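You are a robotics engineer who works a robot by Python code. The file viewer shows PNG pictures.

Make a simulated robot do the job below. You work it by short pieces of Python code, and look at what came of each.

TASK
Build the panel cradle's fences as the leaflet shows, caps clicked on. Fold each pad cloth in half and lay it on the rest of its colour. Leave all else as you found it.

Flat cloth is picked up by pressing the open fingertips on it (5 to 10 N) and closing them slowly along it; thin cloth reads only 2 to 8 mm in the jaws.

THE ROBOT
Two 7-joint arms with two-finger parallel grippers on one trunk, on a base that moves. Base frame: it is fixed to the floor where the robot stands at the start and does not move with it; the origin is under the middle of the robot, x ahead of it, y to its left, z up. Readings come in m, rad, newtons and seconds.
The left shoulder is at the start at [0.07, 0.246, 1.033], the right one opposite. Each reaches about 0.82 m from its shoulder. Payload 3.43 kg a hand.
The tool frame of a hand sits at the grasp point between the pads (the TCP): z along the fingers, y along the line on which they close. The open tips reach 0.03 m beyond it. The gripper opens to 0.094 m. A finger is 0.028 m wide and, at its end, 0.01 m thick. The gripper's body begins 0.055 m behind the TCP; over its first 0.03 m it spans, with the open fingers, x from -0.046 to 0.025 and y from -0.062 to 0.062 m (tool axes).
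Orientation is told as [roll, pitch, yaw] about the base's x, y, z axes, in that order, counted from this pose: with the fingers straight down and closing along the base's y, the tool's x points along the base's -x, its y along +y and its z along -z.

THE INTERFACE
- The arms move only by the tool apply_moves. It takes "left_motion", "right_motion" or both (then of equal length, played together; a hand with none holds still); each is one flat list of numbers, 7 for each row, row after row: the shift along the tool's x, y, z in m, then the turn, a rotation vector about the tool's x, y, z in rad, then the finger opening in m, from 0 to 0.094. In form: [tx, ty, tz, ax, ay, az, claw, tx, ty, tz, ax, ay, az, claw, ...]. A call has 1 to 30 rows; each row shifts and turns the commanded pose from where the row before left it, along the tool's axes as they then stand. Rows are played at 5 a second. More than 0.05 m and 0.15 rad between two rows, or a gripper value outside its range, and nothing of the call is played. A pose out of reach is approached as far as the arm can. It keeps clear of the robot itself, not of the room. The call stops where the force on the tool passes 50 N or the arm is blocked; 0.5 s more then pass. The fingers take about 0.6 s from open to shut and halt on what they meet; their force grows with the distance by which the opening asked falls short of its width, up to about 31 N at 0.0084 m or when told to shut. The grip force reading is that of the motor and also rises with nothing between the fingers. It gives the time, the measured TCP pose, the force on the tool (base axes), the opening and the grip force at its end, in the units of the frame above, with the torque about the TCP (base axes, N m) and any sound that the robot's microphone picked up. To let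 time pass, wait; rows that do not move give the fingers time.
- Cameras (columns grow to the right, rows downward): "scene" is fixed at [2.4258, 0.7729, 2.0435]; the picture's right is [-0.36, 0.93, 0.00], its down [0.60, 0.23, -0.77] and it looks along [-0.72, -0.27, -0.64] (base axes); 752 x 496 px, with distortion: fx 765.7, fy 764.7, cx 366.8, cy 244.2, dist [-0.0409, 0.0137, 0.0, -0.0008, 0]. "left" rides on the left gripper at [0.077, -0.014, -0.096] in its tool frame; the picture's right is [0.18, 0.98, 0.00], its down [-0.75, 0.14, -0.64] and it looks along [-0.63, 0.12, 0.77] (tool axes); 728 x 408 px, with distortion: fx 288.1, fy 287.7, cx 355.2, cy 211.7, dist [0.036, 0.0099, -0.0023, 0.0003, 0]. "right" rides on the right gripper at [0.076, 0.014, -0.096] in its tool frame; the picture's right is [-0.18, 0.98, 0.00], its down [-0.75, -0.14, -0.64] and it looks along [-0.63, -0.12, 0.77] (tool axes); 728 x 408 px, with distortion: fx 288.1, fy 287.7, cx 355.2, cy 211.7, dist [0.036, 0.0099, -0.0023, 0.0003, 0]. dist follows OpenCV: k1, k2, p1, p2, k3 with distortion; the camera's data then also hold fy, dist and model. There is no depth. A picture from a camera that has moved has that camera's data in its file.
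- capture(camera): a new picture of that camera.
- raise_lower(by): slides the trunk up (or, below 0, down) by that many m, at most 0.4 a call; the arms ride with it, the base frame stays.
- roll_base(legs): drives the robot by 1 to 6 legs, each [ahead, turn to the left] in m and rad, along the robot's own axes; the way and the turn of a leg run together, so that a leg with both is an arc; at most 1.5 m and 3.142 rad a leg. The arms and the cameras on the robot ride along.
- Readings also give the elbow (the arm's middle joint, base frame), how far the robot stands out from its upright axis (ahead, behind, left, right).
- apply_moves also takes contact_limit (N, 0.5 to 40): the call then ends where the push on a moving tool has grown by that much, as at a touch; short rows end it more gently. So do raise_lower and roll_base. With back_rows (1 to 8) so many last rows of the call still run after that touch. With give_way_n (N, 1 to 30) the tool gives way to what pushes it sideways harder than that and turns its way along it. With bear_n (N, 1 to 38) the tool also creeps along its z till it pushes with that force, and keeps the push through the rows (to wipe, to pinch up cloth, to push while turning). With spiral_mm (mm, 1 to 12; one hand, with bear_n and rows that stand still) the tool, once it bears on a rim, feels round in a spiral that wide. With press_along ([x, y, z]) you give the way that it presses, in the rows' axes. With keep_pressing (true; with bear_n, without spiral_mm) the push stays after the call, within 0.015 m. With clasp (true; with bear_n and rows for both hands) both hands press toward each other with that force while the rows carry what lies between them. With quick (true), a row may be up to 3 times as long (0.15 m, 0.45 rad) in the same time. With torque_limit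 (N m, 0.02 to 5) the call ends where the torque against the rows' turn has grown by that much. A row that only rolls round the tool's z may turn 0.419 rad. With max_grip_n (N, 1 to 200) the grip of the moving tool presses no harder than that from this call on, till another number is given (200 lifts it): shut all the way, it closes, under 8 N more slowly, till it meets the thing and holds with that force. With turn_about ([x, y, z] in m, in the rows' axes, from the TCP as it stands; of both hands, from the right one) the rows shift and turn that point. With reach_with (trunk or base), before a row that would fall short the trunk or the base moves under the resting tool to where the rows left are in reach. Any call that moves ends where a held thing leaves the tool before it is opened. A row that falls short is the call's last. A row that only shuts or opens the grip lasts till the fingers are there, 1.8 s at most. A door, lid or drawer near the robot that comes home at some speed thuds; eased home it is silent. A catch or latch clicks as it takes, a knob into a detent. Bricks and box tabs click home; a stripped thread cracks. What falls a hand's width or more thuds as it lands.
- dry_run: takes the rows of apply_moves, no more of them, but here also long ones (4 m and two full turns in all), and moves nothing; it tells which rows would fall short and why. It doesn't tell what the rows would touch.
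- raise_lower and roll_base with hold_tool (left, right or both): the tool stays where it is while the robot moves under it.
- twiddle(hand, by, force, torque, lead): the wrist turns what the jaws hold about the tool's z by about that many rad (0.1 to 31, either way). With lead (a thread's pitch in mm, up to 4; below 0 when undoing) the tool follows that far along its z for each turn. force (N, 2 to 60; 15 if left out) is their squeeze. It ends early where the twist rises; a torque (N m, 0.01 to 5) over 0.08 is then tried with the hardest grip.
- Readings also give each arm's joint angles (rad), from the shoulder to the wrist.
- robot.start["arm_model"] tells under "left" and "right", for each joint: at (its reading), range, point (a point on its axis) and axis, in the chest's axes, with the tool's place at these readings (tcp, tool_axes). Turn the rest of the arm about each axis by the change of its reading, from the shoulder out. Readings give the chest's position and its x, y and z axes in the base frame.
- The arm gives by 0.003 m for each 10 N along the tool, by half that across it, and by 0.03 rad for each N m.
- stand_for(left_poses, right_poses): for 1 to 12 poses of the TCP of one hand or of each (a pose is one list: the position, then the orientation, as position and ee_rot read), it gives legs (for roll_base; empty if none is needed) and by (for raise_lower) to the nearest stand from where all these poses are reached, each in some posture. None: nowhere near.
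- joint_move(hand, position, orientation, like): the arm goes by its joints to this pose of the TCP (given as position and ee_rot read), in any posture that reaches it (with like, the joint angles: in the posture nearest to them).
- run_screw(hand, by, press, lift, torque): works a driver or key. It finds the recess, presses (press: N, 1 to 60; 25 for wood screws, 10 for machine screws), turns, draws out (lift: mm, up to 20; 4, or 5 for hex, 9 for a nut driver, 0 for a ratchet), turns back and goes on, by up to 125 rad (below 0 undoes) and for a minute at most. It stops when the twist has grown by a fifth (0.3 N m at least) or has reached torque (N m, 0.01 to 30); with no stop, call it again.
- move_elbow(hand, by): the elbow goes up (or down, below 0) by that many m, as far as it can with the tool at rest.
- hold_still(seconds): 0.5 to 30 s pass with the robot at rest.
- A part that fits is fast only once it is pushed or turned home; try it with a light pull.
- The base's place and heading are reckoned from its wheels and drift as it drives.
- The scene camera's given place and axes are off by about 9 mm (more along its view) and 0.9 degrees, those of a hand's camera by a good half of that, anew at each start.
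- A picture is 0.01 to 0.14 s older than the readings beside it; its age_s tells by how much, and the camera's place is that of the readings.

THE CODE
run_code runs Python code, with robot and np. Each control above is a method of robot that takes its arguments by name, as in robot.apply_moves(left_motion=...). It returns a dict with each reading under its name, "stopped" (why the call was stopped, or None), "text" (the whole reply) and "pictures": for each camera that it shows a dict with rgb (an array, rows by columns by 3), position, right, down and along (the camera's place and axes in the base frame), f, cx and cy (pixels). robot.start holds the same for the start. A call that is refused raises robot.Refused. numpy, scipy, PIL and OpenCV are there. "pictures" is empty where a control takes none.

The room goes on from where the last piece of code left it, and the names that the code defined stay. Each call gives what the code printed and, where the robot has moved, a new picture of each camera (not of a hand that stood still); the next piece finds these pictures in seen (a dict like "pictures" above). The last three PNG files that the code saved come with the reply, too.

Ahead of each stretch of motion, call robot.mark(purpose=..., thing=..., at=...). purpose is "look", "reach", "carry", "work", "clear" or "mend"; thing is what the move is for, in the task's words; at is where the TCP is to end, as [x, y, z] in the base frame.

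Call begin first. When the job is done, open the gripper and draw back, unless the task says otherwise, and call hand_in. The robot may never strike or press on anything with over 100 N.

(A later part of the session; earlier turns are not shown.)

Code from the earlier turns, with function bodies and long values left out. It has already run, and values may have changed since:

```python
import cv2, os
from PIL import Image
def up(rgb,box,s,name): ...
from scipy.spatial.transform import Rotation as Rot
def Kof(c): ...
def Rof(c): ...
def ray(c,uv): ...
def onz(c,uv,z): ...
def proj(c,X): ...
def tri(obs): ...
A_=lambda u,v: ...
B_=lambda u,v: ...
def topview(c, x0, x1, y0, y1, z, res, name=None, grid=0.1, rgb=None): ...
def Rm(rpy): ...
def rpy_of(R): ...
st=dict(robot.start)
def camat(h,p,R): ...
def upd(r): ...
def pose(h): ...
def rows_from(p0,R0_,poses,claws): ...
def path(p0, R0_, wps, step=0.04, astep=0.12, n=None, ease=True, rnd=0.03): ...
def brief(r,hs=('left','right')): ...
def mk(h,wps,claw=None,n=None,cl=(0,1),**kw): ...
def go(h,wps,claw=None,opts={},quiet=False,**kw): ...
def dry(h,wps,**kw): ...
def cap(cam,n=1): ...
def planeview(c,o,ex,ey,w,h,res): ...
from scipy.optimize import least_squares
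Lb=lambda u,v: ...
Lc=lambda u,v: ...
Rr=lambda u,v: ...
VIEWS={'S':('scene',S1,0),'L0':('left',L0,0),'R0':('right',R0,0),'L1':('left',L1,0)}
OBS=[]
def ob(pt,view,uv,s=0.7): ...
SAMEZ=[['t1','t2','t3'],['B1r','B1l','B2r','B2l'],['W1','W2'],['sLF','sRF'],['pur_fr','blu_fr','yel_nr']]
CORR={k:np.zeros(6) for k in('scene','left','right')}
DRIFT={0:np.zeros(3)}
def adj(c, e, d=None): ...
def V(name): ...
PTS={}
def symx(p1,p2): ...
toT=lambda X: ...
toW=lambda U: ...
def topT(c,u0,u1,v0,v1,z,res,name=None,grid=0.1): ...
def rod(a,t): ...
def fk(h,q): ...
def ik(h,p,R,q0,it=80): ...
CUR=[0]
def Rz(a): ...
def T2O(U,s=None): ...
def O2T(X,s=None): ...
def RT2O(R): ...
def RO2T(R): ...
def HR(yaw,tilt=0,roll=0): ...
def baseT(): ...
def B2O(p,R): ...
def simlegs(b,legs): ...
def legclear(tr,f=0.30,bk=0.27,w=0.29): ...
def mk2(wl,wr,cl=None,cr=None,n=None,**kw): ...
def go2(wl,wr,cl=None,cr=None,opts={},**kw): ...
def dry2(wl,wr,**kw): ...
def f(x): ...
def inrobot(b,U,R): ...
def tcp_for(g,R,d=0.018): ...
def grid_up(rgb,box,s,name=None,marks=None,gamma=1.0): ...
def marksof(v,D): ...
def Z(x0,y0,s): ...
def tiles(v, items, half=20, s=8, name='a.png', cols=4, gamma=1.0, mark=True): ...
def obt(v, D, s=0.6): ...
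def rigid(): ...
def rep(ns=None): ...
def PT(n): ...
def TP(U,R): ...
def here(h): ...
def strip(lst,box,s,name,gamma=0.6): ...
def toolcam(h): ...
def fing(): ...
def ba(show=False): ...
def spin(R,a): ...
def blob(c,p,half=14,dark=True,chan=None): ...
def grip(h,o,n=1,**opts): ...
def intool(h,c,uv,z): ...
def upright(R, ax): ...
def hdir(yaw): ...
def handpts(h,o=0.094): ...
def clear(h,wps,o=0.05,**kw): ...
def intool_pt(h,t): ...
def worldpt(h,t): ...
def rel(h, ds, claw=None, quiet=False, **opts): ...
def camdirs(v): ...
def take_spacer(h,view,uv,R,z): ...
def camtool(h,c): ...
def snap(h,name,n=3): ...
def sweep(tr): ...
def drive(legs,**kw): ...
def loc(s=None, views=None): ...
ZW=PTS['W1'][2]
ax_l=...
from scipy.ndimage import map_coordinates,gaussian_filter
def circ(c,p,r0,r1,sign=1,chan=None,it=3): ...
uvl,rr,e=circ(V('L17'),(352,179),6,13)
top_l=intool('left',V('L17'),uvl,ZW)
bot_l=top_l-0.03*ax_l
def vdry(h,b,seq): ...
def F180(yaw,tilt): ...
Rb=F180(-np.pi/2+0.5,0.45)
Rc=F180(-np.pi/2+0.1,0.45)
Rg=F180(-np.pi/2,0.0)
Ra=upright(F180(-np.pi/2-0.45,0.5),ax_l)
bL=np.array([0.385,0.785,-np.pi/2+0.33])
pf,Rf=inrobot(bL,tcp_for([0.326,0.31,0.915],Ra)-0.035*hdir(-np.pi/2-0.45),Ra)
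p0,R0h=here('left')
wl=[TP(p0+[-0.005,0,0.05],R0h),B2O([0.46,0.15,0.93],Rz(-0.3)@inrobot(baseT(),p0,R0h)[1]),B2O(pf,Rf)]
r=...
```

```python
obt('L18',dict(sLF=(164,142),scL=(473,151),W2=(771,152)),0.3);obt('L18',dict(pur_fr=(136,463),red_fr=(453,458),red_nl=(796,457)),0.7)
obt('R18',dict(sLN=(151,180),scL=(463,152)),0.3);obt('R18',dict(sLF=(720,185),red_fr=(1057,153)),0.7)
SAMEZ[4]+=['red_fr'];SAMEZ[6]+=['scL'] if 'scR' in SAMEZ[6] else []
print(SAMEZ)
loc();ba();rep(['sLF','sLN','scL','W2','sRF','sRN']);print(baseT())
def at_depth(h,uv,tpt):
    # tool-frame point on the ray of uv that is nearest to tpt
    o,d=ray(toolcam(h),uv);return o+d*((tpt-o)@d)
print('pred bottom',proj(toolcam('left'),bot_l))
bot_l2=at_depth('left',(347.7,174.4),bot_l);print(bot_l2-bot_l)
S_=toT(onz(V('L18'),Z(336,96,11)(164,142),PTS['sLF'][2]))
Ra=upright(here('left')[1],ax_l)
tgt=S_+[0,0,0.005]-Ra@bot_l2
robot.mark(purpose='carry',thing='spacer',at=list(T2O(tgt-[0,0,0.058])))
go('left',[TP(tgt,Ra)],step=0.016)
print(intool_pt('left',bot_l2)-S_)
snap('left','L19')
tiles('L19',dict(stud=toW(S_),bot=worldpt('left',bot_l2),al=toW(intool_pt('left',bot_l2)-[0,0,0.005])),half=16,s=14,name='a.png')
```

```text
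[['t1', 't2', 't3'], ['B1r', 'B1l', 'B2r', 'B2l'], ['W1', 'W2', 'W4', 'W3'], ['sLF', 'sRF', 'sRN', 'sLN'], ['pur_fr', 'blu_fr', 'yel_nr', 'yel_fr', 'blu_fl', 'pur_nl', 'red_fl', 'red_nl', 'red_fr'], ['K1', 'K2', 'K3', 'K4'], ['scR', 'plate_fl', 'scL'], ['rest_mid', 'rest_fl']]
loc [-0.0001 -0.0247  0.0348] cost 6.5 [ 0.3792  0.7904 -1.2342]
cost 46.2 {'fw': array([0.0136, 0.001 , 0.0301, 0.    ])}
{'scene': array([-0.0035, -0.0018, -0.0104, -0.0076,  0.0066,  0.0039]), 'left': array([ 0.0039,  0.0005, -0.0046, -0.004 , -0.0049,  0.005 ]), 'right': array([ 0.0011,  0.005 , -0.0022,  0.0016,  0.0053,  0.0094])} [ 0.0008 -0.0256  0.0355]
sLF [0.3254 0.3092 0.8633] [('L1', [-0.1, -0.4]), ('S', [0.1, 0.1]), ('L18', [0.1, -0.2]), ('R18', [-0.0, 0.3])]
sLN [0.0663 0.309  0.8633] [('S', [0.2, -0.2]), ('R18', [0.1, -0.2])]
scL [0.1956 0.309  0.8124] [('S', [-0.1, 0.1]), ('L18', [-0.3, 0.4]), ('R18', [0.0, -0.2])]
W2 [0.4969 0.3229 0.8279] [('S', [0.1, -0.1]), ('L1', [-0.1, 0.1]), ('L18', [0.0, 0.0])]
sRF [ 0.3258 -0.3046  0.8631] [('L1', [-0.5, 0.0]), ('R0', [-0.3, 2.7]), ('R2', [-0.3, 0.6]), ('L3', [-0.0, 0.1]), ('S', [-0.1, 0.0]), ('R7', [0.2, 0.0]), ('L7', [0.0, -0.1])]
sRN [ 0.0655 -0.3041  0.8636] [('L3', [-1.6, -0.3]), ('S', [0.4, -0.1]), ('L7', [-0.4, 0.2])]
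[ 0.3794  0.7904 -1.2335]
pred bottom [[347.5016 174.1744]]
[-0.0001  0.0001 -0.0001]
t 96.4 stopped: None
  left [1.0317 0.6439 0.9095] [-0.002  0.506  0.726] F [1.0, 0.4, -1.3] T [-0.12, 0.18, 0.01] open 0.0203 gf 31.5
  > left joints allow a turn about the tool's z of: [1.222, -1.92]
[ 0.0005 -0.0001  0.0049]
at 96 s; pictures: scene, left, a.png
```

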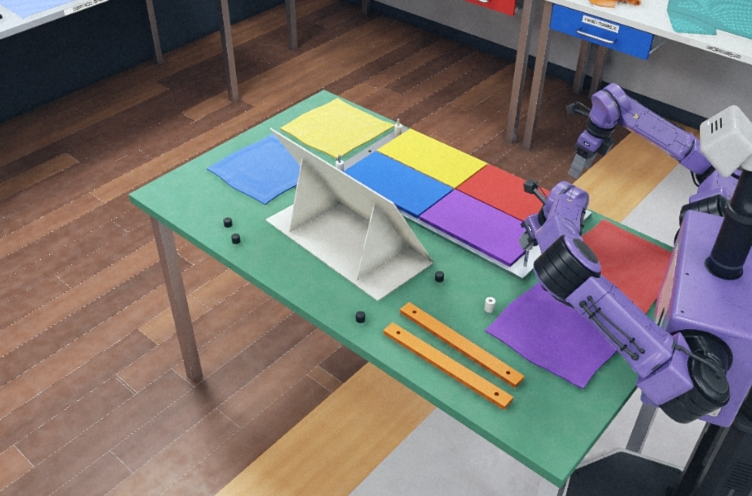

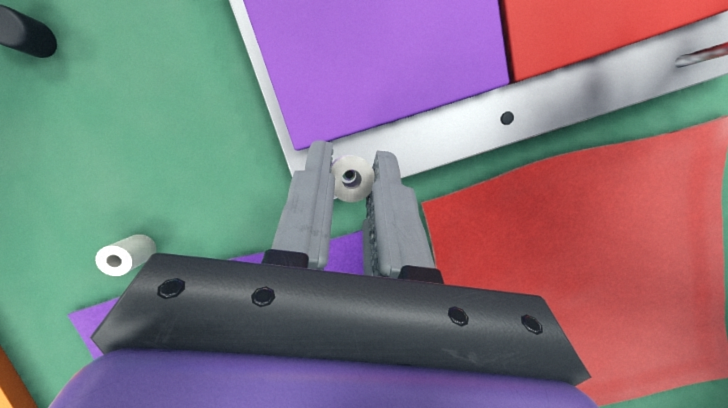

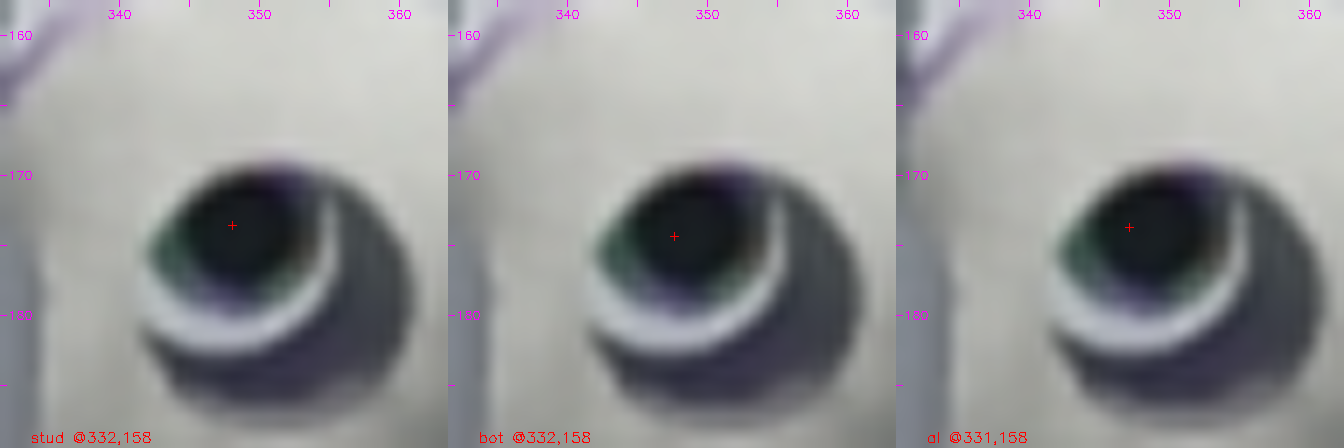

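```python
cr,cd=camdirs('L19')
r=rel('left',[0.0008*cr+[0,0,-0.003]]+[[0,0,-0.005]]*11,contact_limit=6)
zb_=intool_pt('left',bot_l2);print(zb_,zb_-S_)
if zb_[2]<0.814:
    robot.mark(purpose='clear',thing='spacer',at=list(T2O(here('left')[0]+[0,0,0.06])))
    rel('left',[[0,0,0]],claw=0.04,quiet=True)
    rel('left',[[0,0,0.025],[0,0,0.04]])
    snap('left','L20',2)
    # next: left hand out to the left, right hand to the last spacer
    y2=-np.pi/2+0.62;Rw2=F180(y2,0.48);t2=tcp_for(PT('W2')-[0,0,0.008],Rw2,0.022)
    wl=[TP([0.55,0.36,0.94],F180(-np.pi/2,0.45)),TP([0.80,0.38,0.95],F180(-np.pi/2+0.3,0.4))]
    wr=[TP([0.2,0.26,0.94],F180(-np.pi/2+0.35,0.3)),TP([0.40,0.30,0.91],Rw2),TP(t2+[0,0,0.045],Rw2)]
    print(clear('left',wl),clear('right',wr));dry2(wl,wr)
```

```text
t 99.3 stopped: None
  left [1.0304 0.6443 0.8518] [-0.002  0.506  0.726] F [-0.2, -0.5, -0.8] T [0.03, -0.04, 0.02] open 0.0203 gf 31.3
  > left joints allow a turn about the tool's z of: [1.222, -1.92]
[0.3246 0.3091 0.8105] [-0.0008 -0.0002 -0.0528]
t 100.8 stopped: None
  left [1.0306 0.6443 0.9163] [-0.002  0.506  0.726] F [0.8, -0.5, -1.4] T [-0.05, 0.17, -0.05] open 0.0403 gf 0.0
  > left joints allow a turn about the tool's z of: [1.222, -1.92]
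[0.197, 0.187, 0.185, 0.19, 0.195, 0.194, 0.196, 0.203, 0.217, 0.237, 0.261, 0.282, 0.291] [0.402, 0.365, 0.329, 0.294, 0.262, 0.236, 0.214, 0.197, 0.186, 0.166, 0.158, 0.159, 0.163]
13 rows; every row is in reach
at 101 s; pictures: scene, left
```

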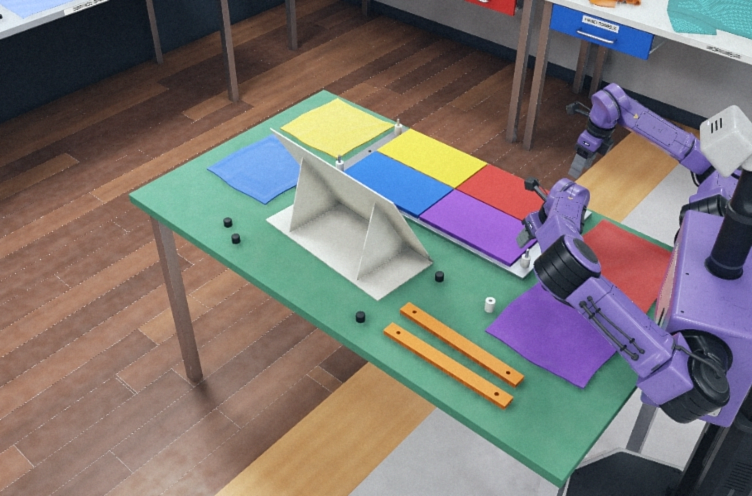

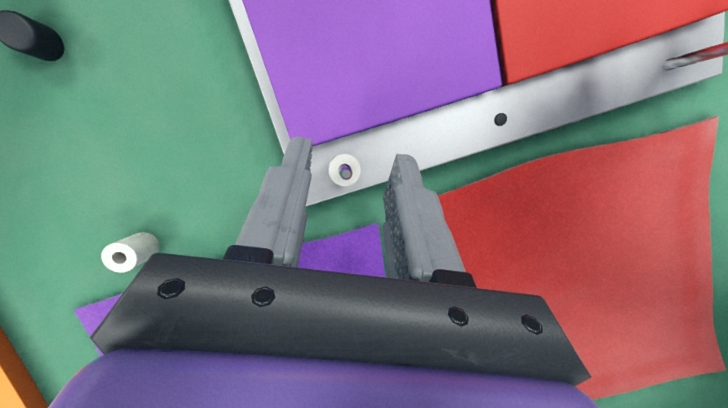

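```python
wl=[TP([0.58,0.36,0.94],F180(-np.pi/2,0.45)),TP([0.90,0.36,0.96],F180(-np.pi/2+0.35,0.45))]
r=dry2(wl,wr)
if 'short' not in r['text']:
    robot.mark(purpose='reach',thing='spacer',at=list(T2O(t2)))
    go2(wl,wr,0.05,0.045)
    snap('right','R21');snap('left','L21')
    c=V('R21');uv,rr,e=circ(c,proj(c,PTS['W2'])[0],4,11);print(proj(c,PTS['W2']),uv,rr,e)
    tiles('R21',dict(W2=PTS['W2'],K1=PTS['K1']),half=24,s=8,name='a.png')
    tiles('L21',{n:PTS[n] for n in('B1l','B1r','B2l','B2r')},half=14,s=10,name='b.png')
```

```text
16 rows; every row is in reach
t 104.6 stopped: None
  left [1.5733 0.4607 0.96  ] [0.003 0.445 1.52 ] F [-0.5, -0.3, -1.3] T [-0.08, -0.06, 0.04] open 0.0504 gf 0.1
  right [1.1842 0.5926 0.885 ] [0.    0.476 1.792] F [0.8, -1.0, 0.2] T [0.15, 0.12, -0.02] open 0.0452 gf 0.1
  > left joints allow a turn about the tool's z of: [0.873, -6.283]
  > right joints allow a turn about the tool's z of: [3.665, -4.014]
[[356.9785 166.5977]] [359.4422 167.8937] 6.83865464282691 0.050104210039285224
at 105 s; pictures: scene, right, left, a.png, b.png
```

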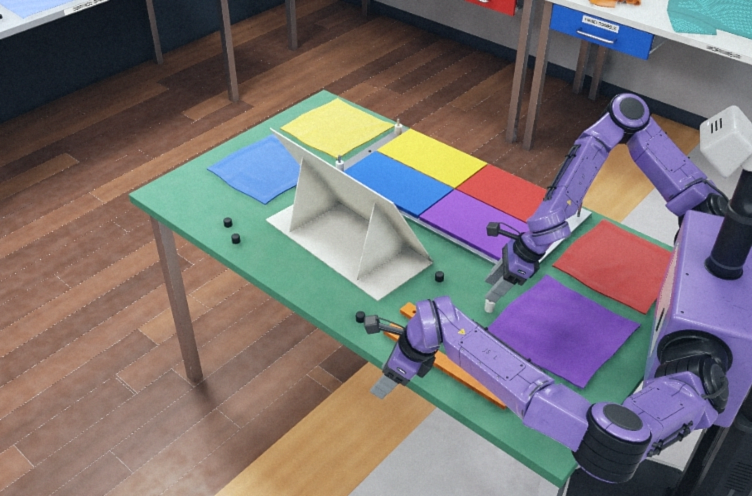

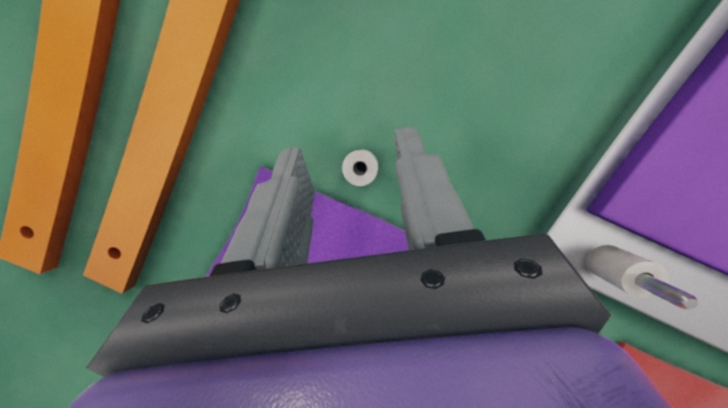

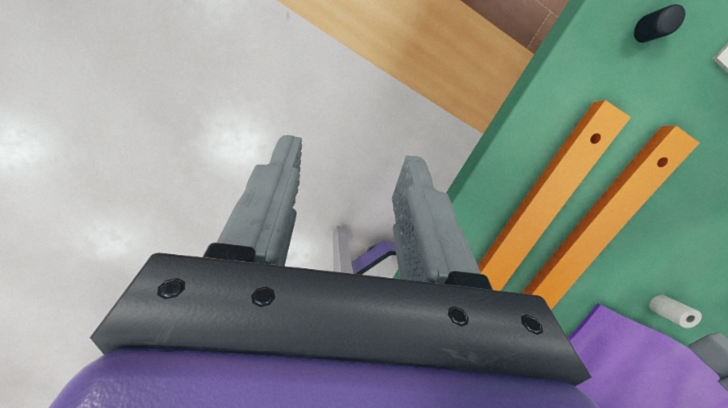

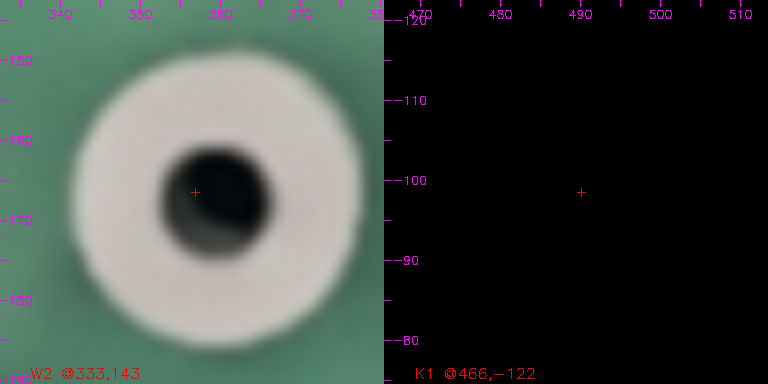

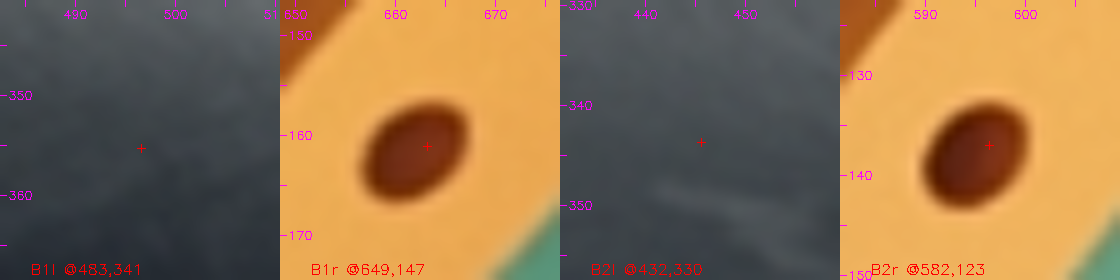

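```python
ob('W2','R21',uv,0.3)
for v,n,p in [('L21','B1r',(662,162)),('L21','B2r',(595,138)),('R21','B1l',(114,253)),('R21','B2l',(26,233))]:
    q,rr,e=circ(V(v),p,3,9,chan=1);ob(n,v,q,0.3);print(n,q,rr,e,proj(V(v),PTS[n]))
ZW=PTS['W2'][2]
Wt=toT(onz(V('R21'),uv,ZW));t2=tcp_for(Wt-[0,0,0.0065],Rw2,0.022)
go('right',[TP(t2+[0,0,0.02],Rw2),TP(t2,Rw2)],0.038,step=0.02,rnd=0.008)
grip('right',0.0)
snap('right','R22',2);c=V('R22');uvr,rr,e=circ(c,proj(c,toW(Wt))[0],6,13);print(uvr,rr,e)
top_r=intool('right',c,uvr,ZW);ax_r=here('right')[1].T@np.array([0,0,1.]);bot_r=top_r-0.03*ax_r;print(top_r,ax_r)
Rc=upright(F180(-np.pi/2+0.62,0.48),ax_r)
S_=toT(onz(V('R18'),Z(307,176,11)(151,180),PTS['sLN'][2]))
tgt=S_+[0,0,0.007]-Rc@bot_r
p0,R0h=here('right')
wr=[TP(p0+[-0.005,-0.005,0.06],R0h),TP([0.40,0.28,0.925],F180(y2,0.42)),TP([0.22,0.25,0.93],F180(y2,0.36)),TP(tgt+[0.02,-0.01,0.008],Rc),TP(tgt,Rc)]
dry('right',wr+[TP(tgt-[0,0,0.06],Rc)],rnd=0.02)
```

```text
B1r [662.0356 161.7251] 4.918769239806125 0.08931644075070322 [[663.2812 161.1934]]
B2r [595.104  138.0974] 5.089970521555185 0.042630564214958255 [[596.4938 137.0959]]
B1l [113.9416 252.5993] 5.901664303058681 0.05126653052594676 [[109.7253 251.6217]]
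B2l [ 26.4493 231.7514] 6.114847912492218 0.10945762244147916 [[ 19.9466 230.8919]]
t 105.9 stopped: None
  right [1.1829 0.594  0.841 ] [0.    0.483 1.799] F [1.1, -0.9, 1.0] T [0.21, 0.19, -0.03] open 0.0382 gf 0.0
  > right joints allow a turn about the tool's z of: [3.665, -4.363]
t 106.4 stopped: None
  right [1.1829 0.594  0.8409] [0.    0.483 1.799] F [0.9, -0.7, 1.2] T [0.19, 0.17, -0.03] open 0.0203 gf 30.8
  > right joints allow a turn about the tool's z of: [3.665, -4.363]
[349.9149 170.9535] 9.159241003011855 0.060512380372936825
[0.0036 0.0001 0.0166] [ 0.4644  0.     -0.8856]
16 rows; every row is in reach
at 106 s; pictures: scene, right
```

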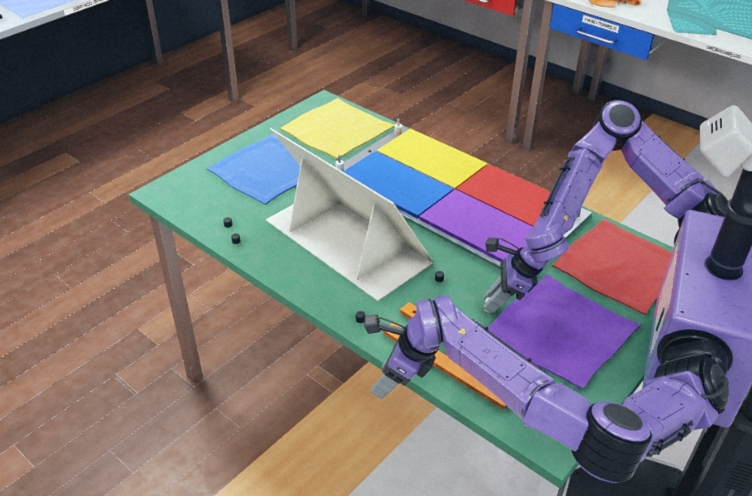

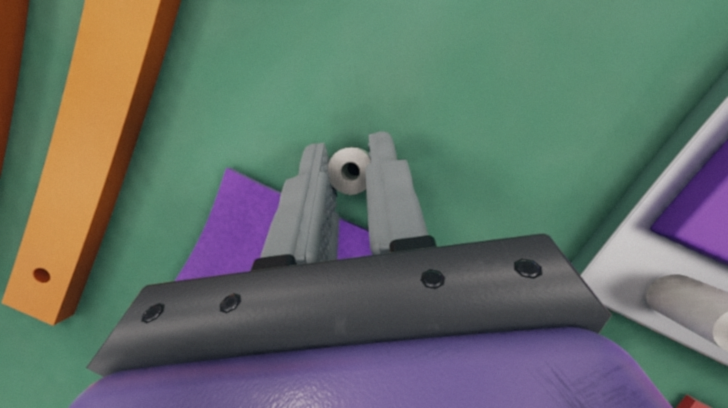

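```python
robot.mark(purpose='carry',thing='spacer',at=list(T2O(tgt-[0,0,0.06])))
go('right',wr,rnd=0.02)
print(intool_pt('right',bot_r)-S_)
snap('right','R23')
tiles('R23',dict(stud=toW(S_),bot=worldpt('right',bot_r),al=toW(intool_pt('right',bot_r)*[1,1,0]+[0,0,S_[2]])),half=16,s=14,name='a.png')
c=V('R23');q,rr,e=circ(c,proj(c,PTS['scL'])[0],3,10);print(q,rr,e,toT(onz(c,q,PTS['scL'][2]))-PT('scL'))
```

```text
t 109.8 stopped: None
  right [0.7813 0.7487 0.9126] [-0.007  0.485  1.792] F [1.3, -1.4, 0.3] T [0.24, 0.17, -0.01] open 0.0203 gf 31.4
  > right joints allow a turn about the tool's z of: [4.363, -2.269]
[-0.0004  0.0013  0.0063]
[205.1354  82.3092] 6.733775881208283 0.052058006543026725 [0.0002 0.0006 0.    ]
at 110 s; pictures: scene, right, a.png
```

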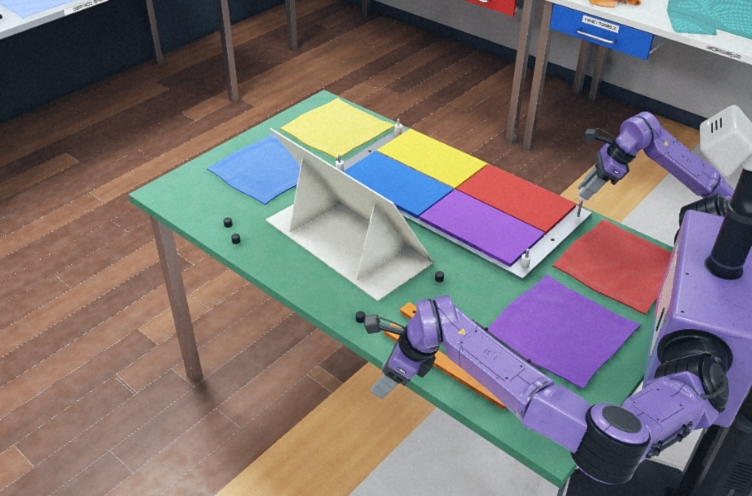

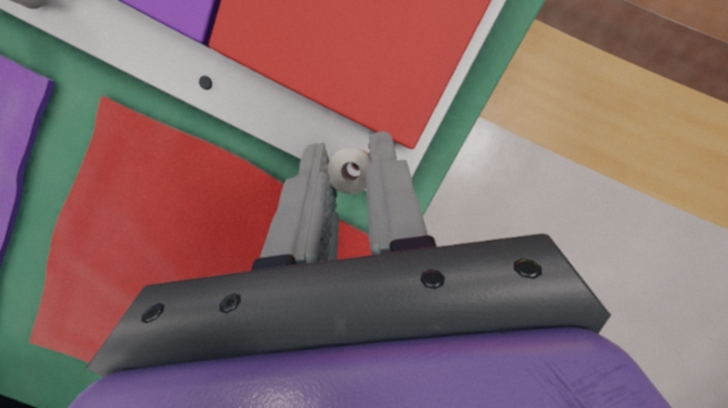

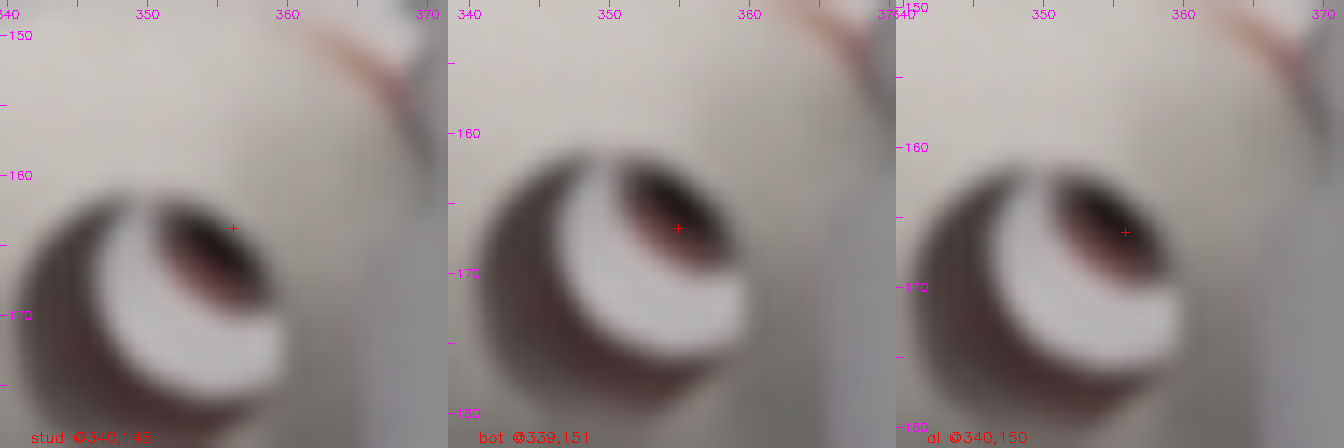

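```python
cr,cd=camdirs('R23')
r=rel('right',[0.0009*cr-0.0018*cd+[0,0,-0.002],[0,0,-0.002]]+[[0,0,-0.005]]*11,contact_limit=6)
zb_=intool_pt('right',bot_r);print(zb_,zb_-S_)
if zb_[2]<0.814:
    robot.mark(purpose='clear',thing='spacer',at=list(T2O(here('right')[0]+[0,0,0.06])))
    rel('right',[[0,0,0]],claw=0.04,quiet=True)
    rel('right',[[0,0,0.025],[0,0,0.04]])
    snap('right','R24',3)
    tiles('R24',dict(sLN=PTS['sLN'],scL=PTS['scL']),half=24,s=9,name='a.png')
print(st['right_joint angles'])
```

```text
t 112.9 stopped: None
  right [0.781  0.746  0.8546] [-0.005  0.485  1.792] F [1.4, -0.5, 0.6] T [0.17, 0.2, -0.05] open 0.0203 gf 30.7
  > right joints allow a turn about the tool's z of: [4.189, -2.443]
[0.0667 0.3077 0.8116] [ 0.0003 -0.0014 -0.0517]
t 114.4 stopped: None
  right [0.7814 0.7463 0.9188] [-0.005  0.483  1.791] F [1.4, -1.1, -0.1] T [0.14, 0.22, -0.05] open 0.0403 gf 0.0
  > right joints allow a turn about the tool's z of: [4.363, -2.269]
[2.381, 2.238, 1.232, 2.327, 0.833, 2.026, -0.801]
at 114 s; pictures: scene, right, a.png
```

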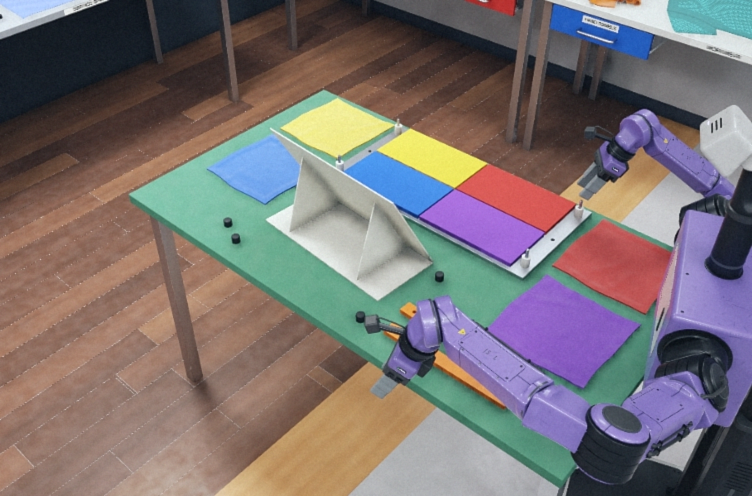

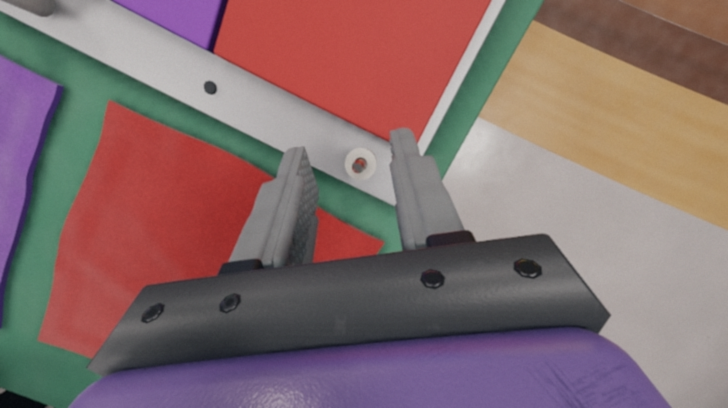

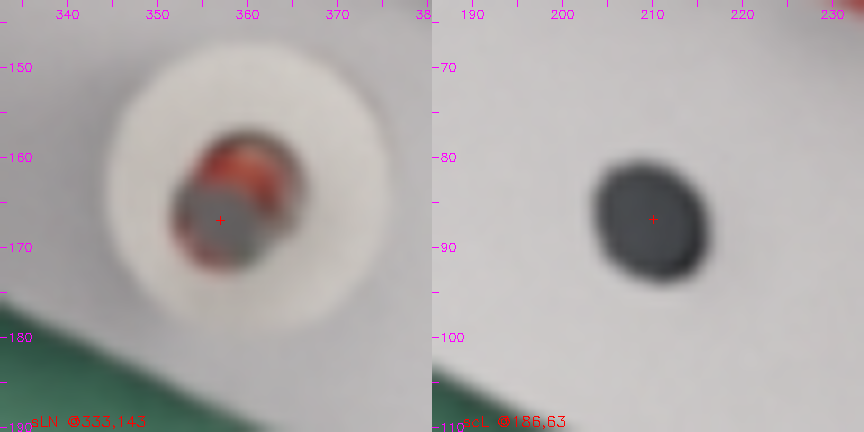

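```python
obt('R24',dict(sLN=(218,224)),0.4)
ba();rep(['B1l','B1r','B2l','B2r','sLN','sLF','W2'])
def baryaw(a,b):
    d=PT(a)-PT(b);return np.arctan2(d[1],d[0])
yb=baryaw('B1r','B1l');cb=(PT('B1r')+PT('B1l'))/2;print(yb,cb,np.linalg.norm(PT('B1r')-PT('B1l')))
def viewfrom(h,U,R): return adj(camat(h,*TP(U,R)),CORR[h],DRIFT[CUR[0]])
for v,z,tl_ in[(0.275,0.99,0.1),(0.29,0.99,0.2),(0.30,1.0,0.25),(0.31,1.02,0.3)]:
    U=np.array([0.63,v,z]);R=F180(yb,tl_)
    print(v,z,tl_,proj(viewfrom('right',U,R),[PTS['B1r'],PTS['B1l']]).round().tolist(),min(clear('right',[TP([0.35,0.28,0.96],F180(yb+0.3,0.25)),TP(U,R)])))
```

```text
cost 52.9 {'fw': array([0.0135, 0.0009, 0.0304, 0.0002])}
{'scene': array([-0.0038, -0.0026, -0.011 , -0.0085,  0.0067,  0.0038]), 'left': array([ 0.0039,  0.0002, -0.0037, -0.003 , -0.0041,  0.0049]), 'right': array([ 0.001 ,  0.0045, -0.0016,  0.0015,  0.0051,  0.0097])} [ 0.0003 -0.0234  0.0335]
B1l [0.6367 0.4641 0.8103] [('S', [-0.4, -0.1]), ('L1', [0.2, -0.3]), ('L15', [-0.1, 0.1]), ('R21', [0.1, -0.1])]
B1r [0.6271 0.2055 0.8102] [('S', [-0.3, 0.2]), ('L1', [0.0, -0.5]), ('L21', [-0.0, 0.0])]
B2l [0.6996 0.4774 0.8098] [('S', [-0.2, 0.0]), ('L1', [0.3, -0.4]), ('L15', [0.3, -0.0]), ('R21', [-0.2, -0.0])]
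B2r [0.7006 0.2187 0.8102] [('S', [-0.1, 0.4]), ('L1', [0.0, -0.4]), ('L21', [0.0, 0.0])]
sLN [0.0672 0.3099 0.8627] [('S', [0.3, -0.0]), ('R18', [0.0, -0.0]), ('R24', [0.3, -0.2])]
sLF [0.3259 0.3094 0.8627] [('L1', [-0.1, -0.0]), ('S', [0.0, 0.1]), ('L18', [0.2, -0.3]), ('R18', [0.2, 0.3])]
W2 [0.4966 0.3228 0.8277] [('S', [0.1, -0.5]), ('L1', [0.0, 0.3]), ('L18', [0.4, -0.1]), ('R21', [-0.6, -0.3])]
-1.608083792343857 [0.6319 0.3348 0.8103] 0.25881128650181934
0.275 0.99 0.1 [[339.0, 7.0], [383.0, 248.0]] 0.077
0.29 0.99 0.2 [[340.0, 13.0], [383.0, 259.0]] 0.102
0.3 1.0 0.25 [[341.0, 14.0], [383.0, 258.0]] 0.119
0.31 1.02 0.3 [[343.0, 20.0], [382.0, 253.0]] 0.138
at 114 s; pictures: none, as the robot has not moved
```

```python
Uv=np.array([0.63,0.275,1.0]);Rv=F180(yb,0.1)
wr=[TP([0.2,0.26,0.95],F180(yb+0.45,0.3)),TP([0.42,0.28,0.98],F180(yb+0.2,0.2)),TP(Uv,Rv)]
r=dry('right',wr+[TP([cb[0],cb[1],0.83],F180(yb,0))])
if 'short' not in r['text']:
    robot.mark(purpose='reach',thing='fence bar',at=list(T2O([cb[0],cb[1],0.83])))
    go('right',wr,0.052)
    snap('right','R25')
    tiles('R25',{n:PTS[n] for n in('B1l','B1r','B2l','B2r')},half=14,s=10,name='a.png')
```

```text
21 rows; every row is in reach
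t 118.2 stopped: None
  right [1.2896 0.4873 0.9993] [0.007 0.103 1.141] F [0.4, 0.0, 0.2] T [0.0, 0.03, 0.0] open 0.0525 gf 0.0
  > right joints allow a turn about the tool's z of: [2.269, -3.491]
at 118 s; pictures: scene, right, a.png
```

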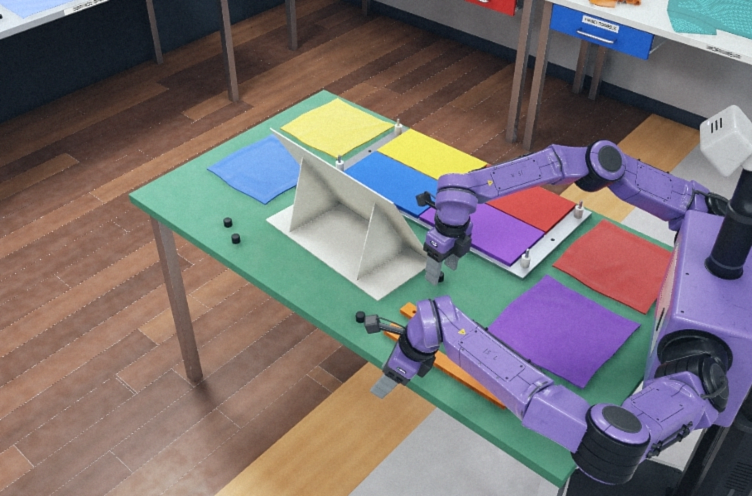

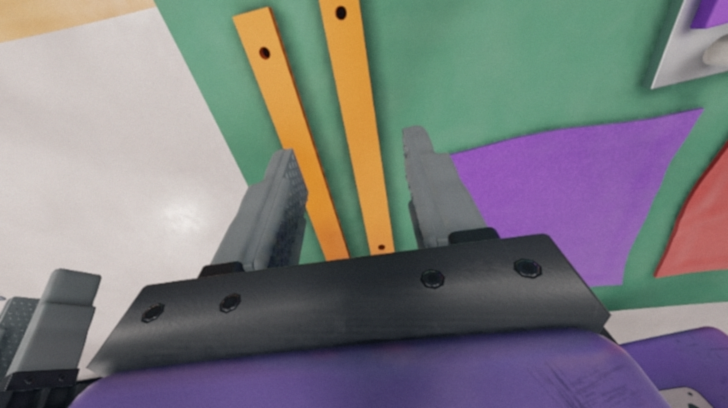

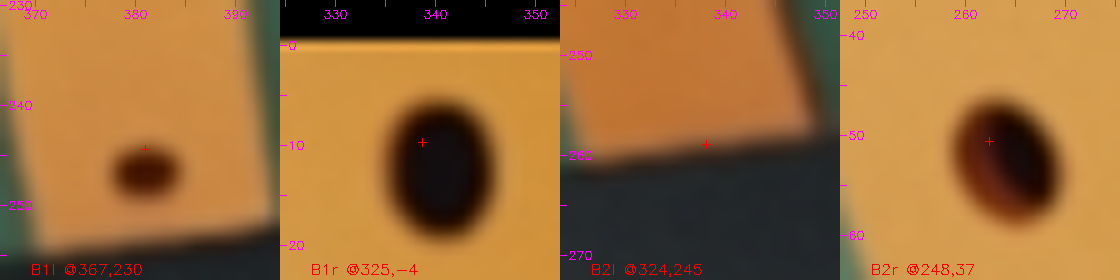

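```python
for n,p in [('B1l',(381,246.7)),('B1r',(340.5,12.3)),('B2r',(264.3,52.7))]:
    q,ax=blob(V('R25'),p,half=10,chan=0) if n!='B1l' else blob(V('R25'),p,half=6,chan=0);ob(n,'R25',q,0.3);print(n,q,ax,toT(onz(V('R25'),q,0.8103))-PT(n))
for v,(h,c,s) in VIEWS.items():
    if 'told' in c:
        t=c['told'];print(v,np.round((t['position']-c['position'])@Rof(c)*1000,1),np.round(Rot.from_matrix(Rof(c).T@Rof(t)).as_rotvec()*1000,1))
print(st['chest axes'],st['chest position'],st['robot x, y, heading'])
def fkpose(h):
    x,R,_,_=fk(h,st[h+'_joint angles']);C=np.array(st['chest axes']).T;return C@x+st['chest position'],C@R
for h in('left','right'):
    x,R=fkpose(h);p,Q=pose(h);print(h,(x-p)*1000,Rot.from_matrix(R@Q.T).as_rotvec()*1000)
```

```text
B1l [381.1007 246.8427] [4.9127 6.4883] [ 0.0007  0.0042 -0.    ]
B1r [340.6621  12.4834] [10.2192 13.1549] [-0.0011  0.0021  0.0001]
B2r [264.4114  52.4989] [ 9.1468 11.8727] [-0.0011  0.0017  0.0001]
L13 [1.  1.3 0.5] [-1.  -1.1 -1.1]
R14 [-0.2  0.7  0.5] [-1.2  1.2 -1.5]
L14 [0.8 1.2 0.4] [-1.5 -1.5  0.2]
R15 [ 0.4 -0.1  0.2] [-1.2  1.1  1.1]
L15 [ 0.4 -0.5 -0.1] [-1.   0.5  0.9]
L16 [ 0.3 -0.5 -0.1] [-0.2  0.6  1.5]
L17 [ 0.3 -0.5  0. ] [-0.2  0.9  1.5]
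R18 [0.5 0.  0.2] [-1.5  1.1 -0.5]
L18 [ 0.  -0.2 -0. ] [ 0.3 -0.2  0.1]
L19 [-0.1 -0.1 -0. ] [ 0.7 -0.1 -0.1]
L20 [-0.1 -0.2  0. ] [-0.4  0.4 -0.2]
R21 [0.5 0.9 0.5] [ 0.7  1.  -0.5]
L21 [ 0.6 -0.5 -0. ] [-0.2  0.3 -0.1]
R22 [0.6 0.7 0.6] [-1.2  1.1 -0. ]
R23 [0.6 0.8 0.4] [-0.7  1.9  0.7]
R24 [0.6 0.9 0.5] [-0.2  0.7 -0.7]
R25 [0.3 0.1 0.2] [-0.4  1.4 -1.2]
[[-0.0617, -0.9981, -0.0001], [0.9981, -0.0617, 0.0], [0.0, -0.0001, 1.0]] [1.2576, 1.0579, 1.0336] [1.2584, 1.0598, -1.63]
left [-0.4313  0.0905  0.2406] [0.1678 0.318  0.5925]
right [ 0.2794  0.5348 -0.4003] [ 1.9762 -1.2427  1.9578]
at 118 s; pictures: none, as the robot has not moved
```

```python
def getobs(n,v): return [o[2] for o in OBS if o[0]==n and o[1]==v][-1]
ZB=0.8108
h1=toT(onz(V('R25'),getobs('B1r','R25'),ZB));h2=toT(onz(V('R25'),getobs('B1l','R25'),ZB))
db=(h2-h1)/np.linalg.norm(h2-h1);yb=np.arctan2(-db[1],-db[0]);cb=h1+0.1298*db;print(h1,h2,np.linalg.norm(h2-h1),yb,cb)
Rg=F180(yb,0);tg=np.array([cb[0],cb[1],0.8305])
go('right',[TP(tg+[0,0,0.05],Rg),TP(tg,Rg)],0.052,step=0.035,rnd=0.02)
print(here('right')[0]-tg)
snap('right','R26')
def edges(c,z,h=None,rows=range(20,240,6),u0=352,chanf=lambda im:im[...,0]-im[...,1]*0.9-im[...,2]*0.1):
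    pass
def toolview(h,v,z_t,x0,x1,y0,y1,res=0.0002,name='a.png'):
    c=dict(toolcam(h));c['rgb']=VIEWS[v][1]['rgb']
    im=planeview(c,np.array([x1,y0,z_t]),np.array([0,1.,0]),np.array([-1.,0,0]),y1-y0,x1-x0,res);im=np.ascontiguousarray(im)
    for x in np.arange(np.ceil(x0*100),x1*100)/100:
        q=int(round((x1-x)/res));cv2.line(im,(0,q),(8,q),(255,0,255),1);cv2.putText(im,'%.2f'%x,(10,q+4),0,0.4,(255,0,255),1)
    for y in np.arange(np.ceil(y0*100),y1*100)/100:
        q=int(round((y-y0)/res));cv2.line(im,(q,0),(q,8),(255,0,255),1);cv2.putText(im,'%.2f'%y,(q-15,20),0,0.4,(255,0,255),1)
    if name:Image.fromarray(im).save(name)
    return im
toolview('right','R26',here('right')[0][2]-ZB,-0.07,0.08,-0.05,0.05);
```

```text
[0.626  0.2075 0.8108] [0.6374 0.4679 0.8108] 0.26055405421316585 -1.6146451438303921 [0.6317 0.3372 0.8108]
t 120.2 stopped: None
  right [1.3166 0.5449 0.83  ] [-0.005 -0.002  1.133] F [0.4, -0.6, 0.6] T [0.1, 0.05, -0.01] open 0.0525 gf 0.0
  > right joints allow a turn about the tool's z of: [1.92, -4.014]
[ 0.001   0.0006 -0.0005]
at 120 s; pictures: scene, right, a.png
```

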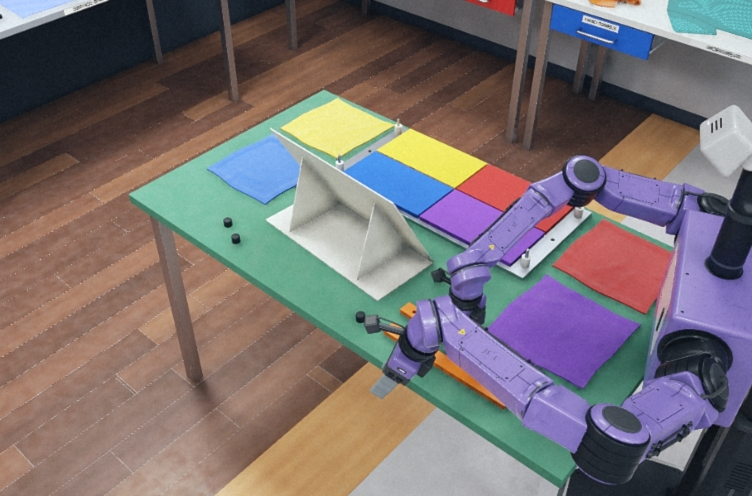

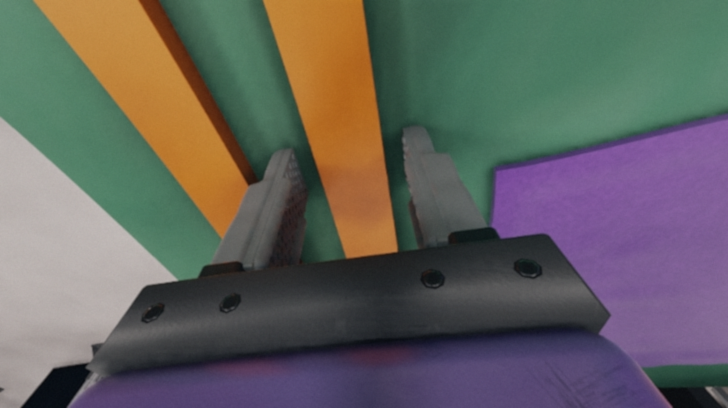

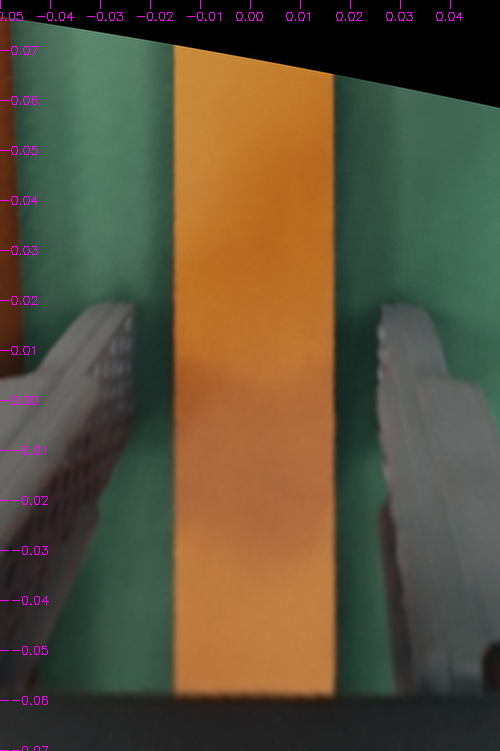

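```python
grip('right',0.0)
snap('right','R27')
def bar_edges(h,v,z_t,xs=np.r_[np.arange(0.024,0.062,0.002),np.arange(-0.056,-0.035,0.002)]):
    c=dict(toolcam(h));rgb=VIEWS[v][1]['rgb'].astype('f4');g=rgb[...,0]-rgb[...,2];out=[]
    for sg in(-1,1):
        pts=[]
        for x in xs:
            ys=sg*np.arange(0.012,0.021,0.00005);q=proj(c,np.c_[np.full_like(ys,x),ys,np.full_like(ys,z_t)])
            val=map_coordinates(g,[q[:,1],q[:,0]],order=1);d=-np.gradient(gaussian_filter(val,6));k=d.argmax()
            if val[:10].mean()>50:pts.append((x,ys[k]))
        pts=np.array(pts);s=least_squares(lambda a:a[0]+a[1]*pts[:,0]-pts[:,1],[sg*0.016,0],loss='cauchy',f_scale=0.0001);out.append(s.x)
        print(sg,len(pts),s.x,np.median(np.abs(s.fun)))
    return np.array(out)
pg,Rgm=here('right');zt_bar=pg[2]-ZB
e0=bar_edges('right','R26',zt_bar);e1=bar_edges('right','R27',zt_bar)
cen_t=Rgm.T@(cb-pg);ax_b=Rgm.T@np.array([0,0,1.]);print(cen_t,ax_b)
sc_=(PT('sLF')+PT('sLN'))/2;ys_=baryaw('sLF','sLN');print(sc_,ys_)
Rp=upright(F180(ys_,0),ax_b)
wr=[TP(pg+[0,0,0.06],Rgm),TP([0.58,0.337,0.925],F180(yb+0.25,0)),TP([0.285,0.338,0.915],Rp)]
r=dry('right',wr+[TP([0.197,0.31,0.86],Rp)],astep=0.11)
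if 'short' not in r['text']:
    robot.mark(purpose='carry',thing='fence bar',at=list(T2O([0.197,0.31,0.872])))
    go('right',wr,astep=0.11)
    snap('right','R28');e2=bar_edges('right','R28',zt_bar)
    tiles('R28',{n:PTS[n] for n in('sLF','scL','rest_fl')},half=24,s=9,name='a.png')
```

```text
t 121.2 stopped: None
  right [1.3167 0.5445 0.8299] [-0.004  0.     1.133] F [0.3, -0.3, 0.7] T [0.09, 0.14, -0.04] open 0.0312 gf 30.6
  > right joints allow a turn about the tool's z of: [1.92, -4.014]
-1 30 [-0.0152 -0.0007] 1.541817103401736e-05
1 30 [ 0.0169 -0.004 ] 2.9153497794720887e-05
-1 30 [-0.0161  0.0019] 2.6236185141638793e-05
1 29 [0.016  0.0002] 5.162436495386932e-05
[0.0004 0.0013 0.0191] [ 0.    -0.004 -1.   ]
[0.1965 0.3097 0.8627] -0.0018644648896646934
20 rows; every row is in reach
t 125.3 stopped: None
  right [0.9958 0.6792 0.9143] [-0.007  0.     2.74 ] F [0.9, -0.9, -1.5] T [0.15, 0.1, -0.01] open 0.0312 gf 31.1
  > right joints allow a turn about the tool's z of: [3.84, -2.094]
-1 30 [-0.0158 -0.0001] 5.022170505116462e-05
1 28 [0.0153 0.0121] 8.870062253420533e-05
at 125 s; pictures: scene, right, a.png
```

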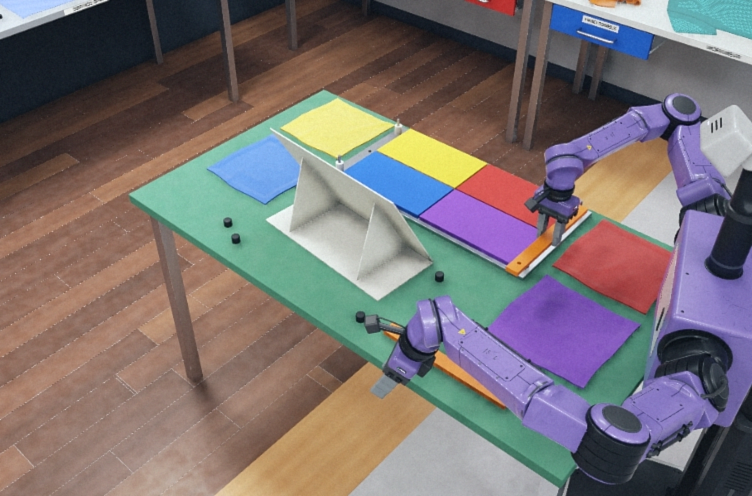

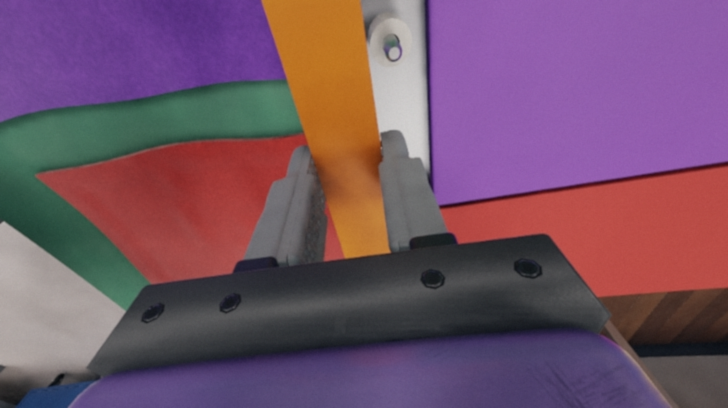

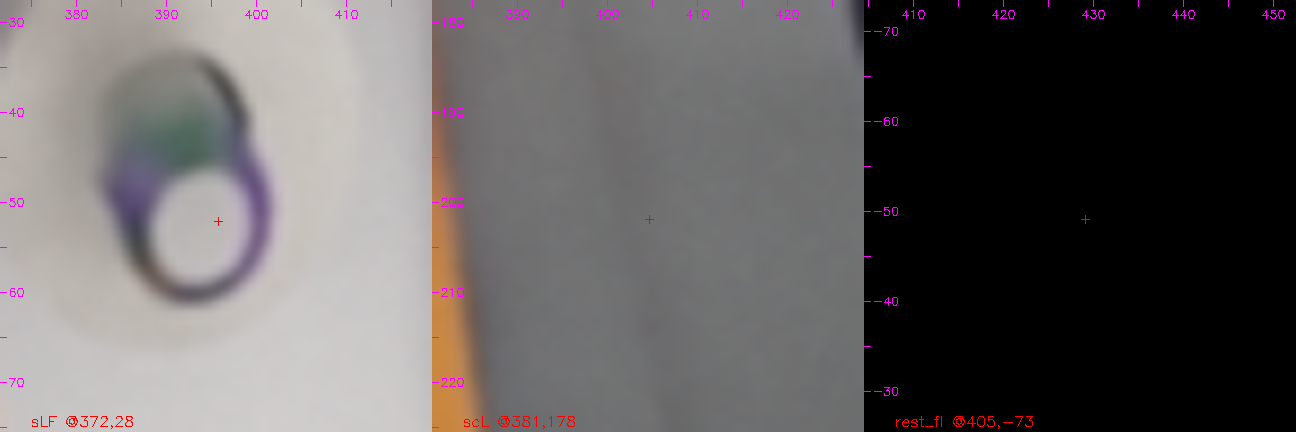

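```python
def fitline(v,p0,p1,z,f,sign,w=5,n=40):
    c=V(v);g=f(c['rgb'].astype('f4'));p0=np.array(p0,float);p1=np.array(p1,float);d=(p1-p0)/np.linalg.norm(p1-p0);nn=np.array([d[1],-d[0]]);pts=[]
    for t in np.linspace(0,1,n):
        s=np.arange(-w,w,0.05);q=p0+(p1-p0)*t+s[:,None]*nn
        val=map_coordinates(g,[q[:,1],q[:,0]],order=3,mode='nearest');k=(sign*np.gradient(gaussian_filter(val,10))).argmax()
        pts.append(toT(onz(c,q[k],z))[:2])
    pts=np.array(pts);m=pts.mean(0);dd=np.linalg.svd(pts-m)[2][0];a0=np.arctan2(dd[1],dd[0])
    s=least_squares(lambda x:(pts-m)@[-np.sin(x[0]),np.cos(x[0])]-x[1],[a0,0],loss='cauchy',f_scale=0.0002)
    m=m+s.x[1]*np.array([-np.sin(s.x[0]),np.cos(s.x[0])]);a=(s.x[0]+np.pi/4)%(np.pi/2)-np.pi/4
    print('line',m,'angle',round(a,4),'len',round(np.linalg.norm(pts[0]-pts[-1]),3),'res',np.median(np.abs(s.fun)).round(5));return m,a
ZR=PTS['rest_mid'][2];print(ZR)
m1,a1=fitline('R28',(429,5),(434,170),ZR,lambda im:im[...,2]-im[...,1],1)
m2,a2=fitline('R28',(445,208),(720,166),ZR,lambda im:im[...,0]-im[...,2],-1)
S_=toT(onz(V('R28'),(393.8,52.8),PTS['sLF'][2]));print(S_,S_-PT('sLF'))
Image.fromarray(topT(V('R28'),0.1,0.37,0.15,0.42,ZR,0.0003,None,0.05)).save('a.png')
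```

```text
0.8244654244257936
line [0.2907 0.288 ] angle -0.0029 len 0.102 res 9e-05
line [0.1955 0.1779] angle 0.0119 len 0.187 res 0.00035
[0.3258 0.3104 0.8627] [-0.0001  0.001   0.    ]
at 125 s; pictures: a.png
```

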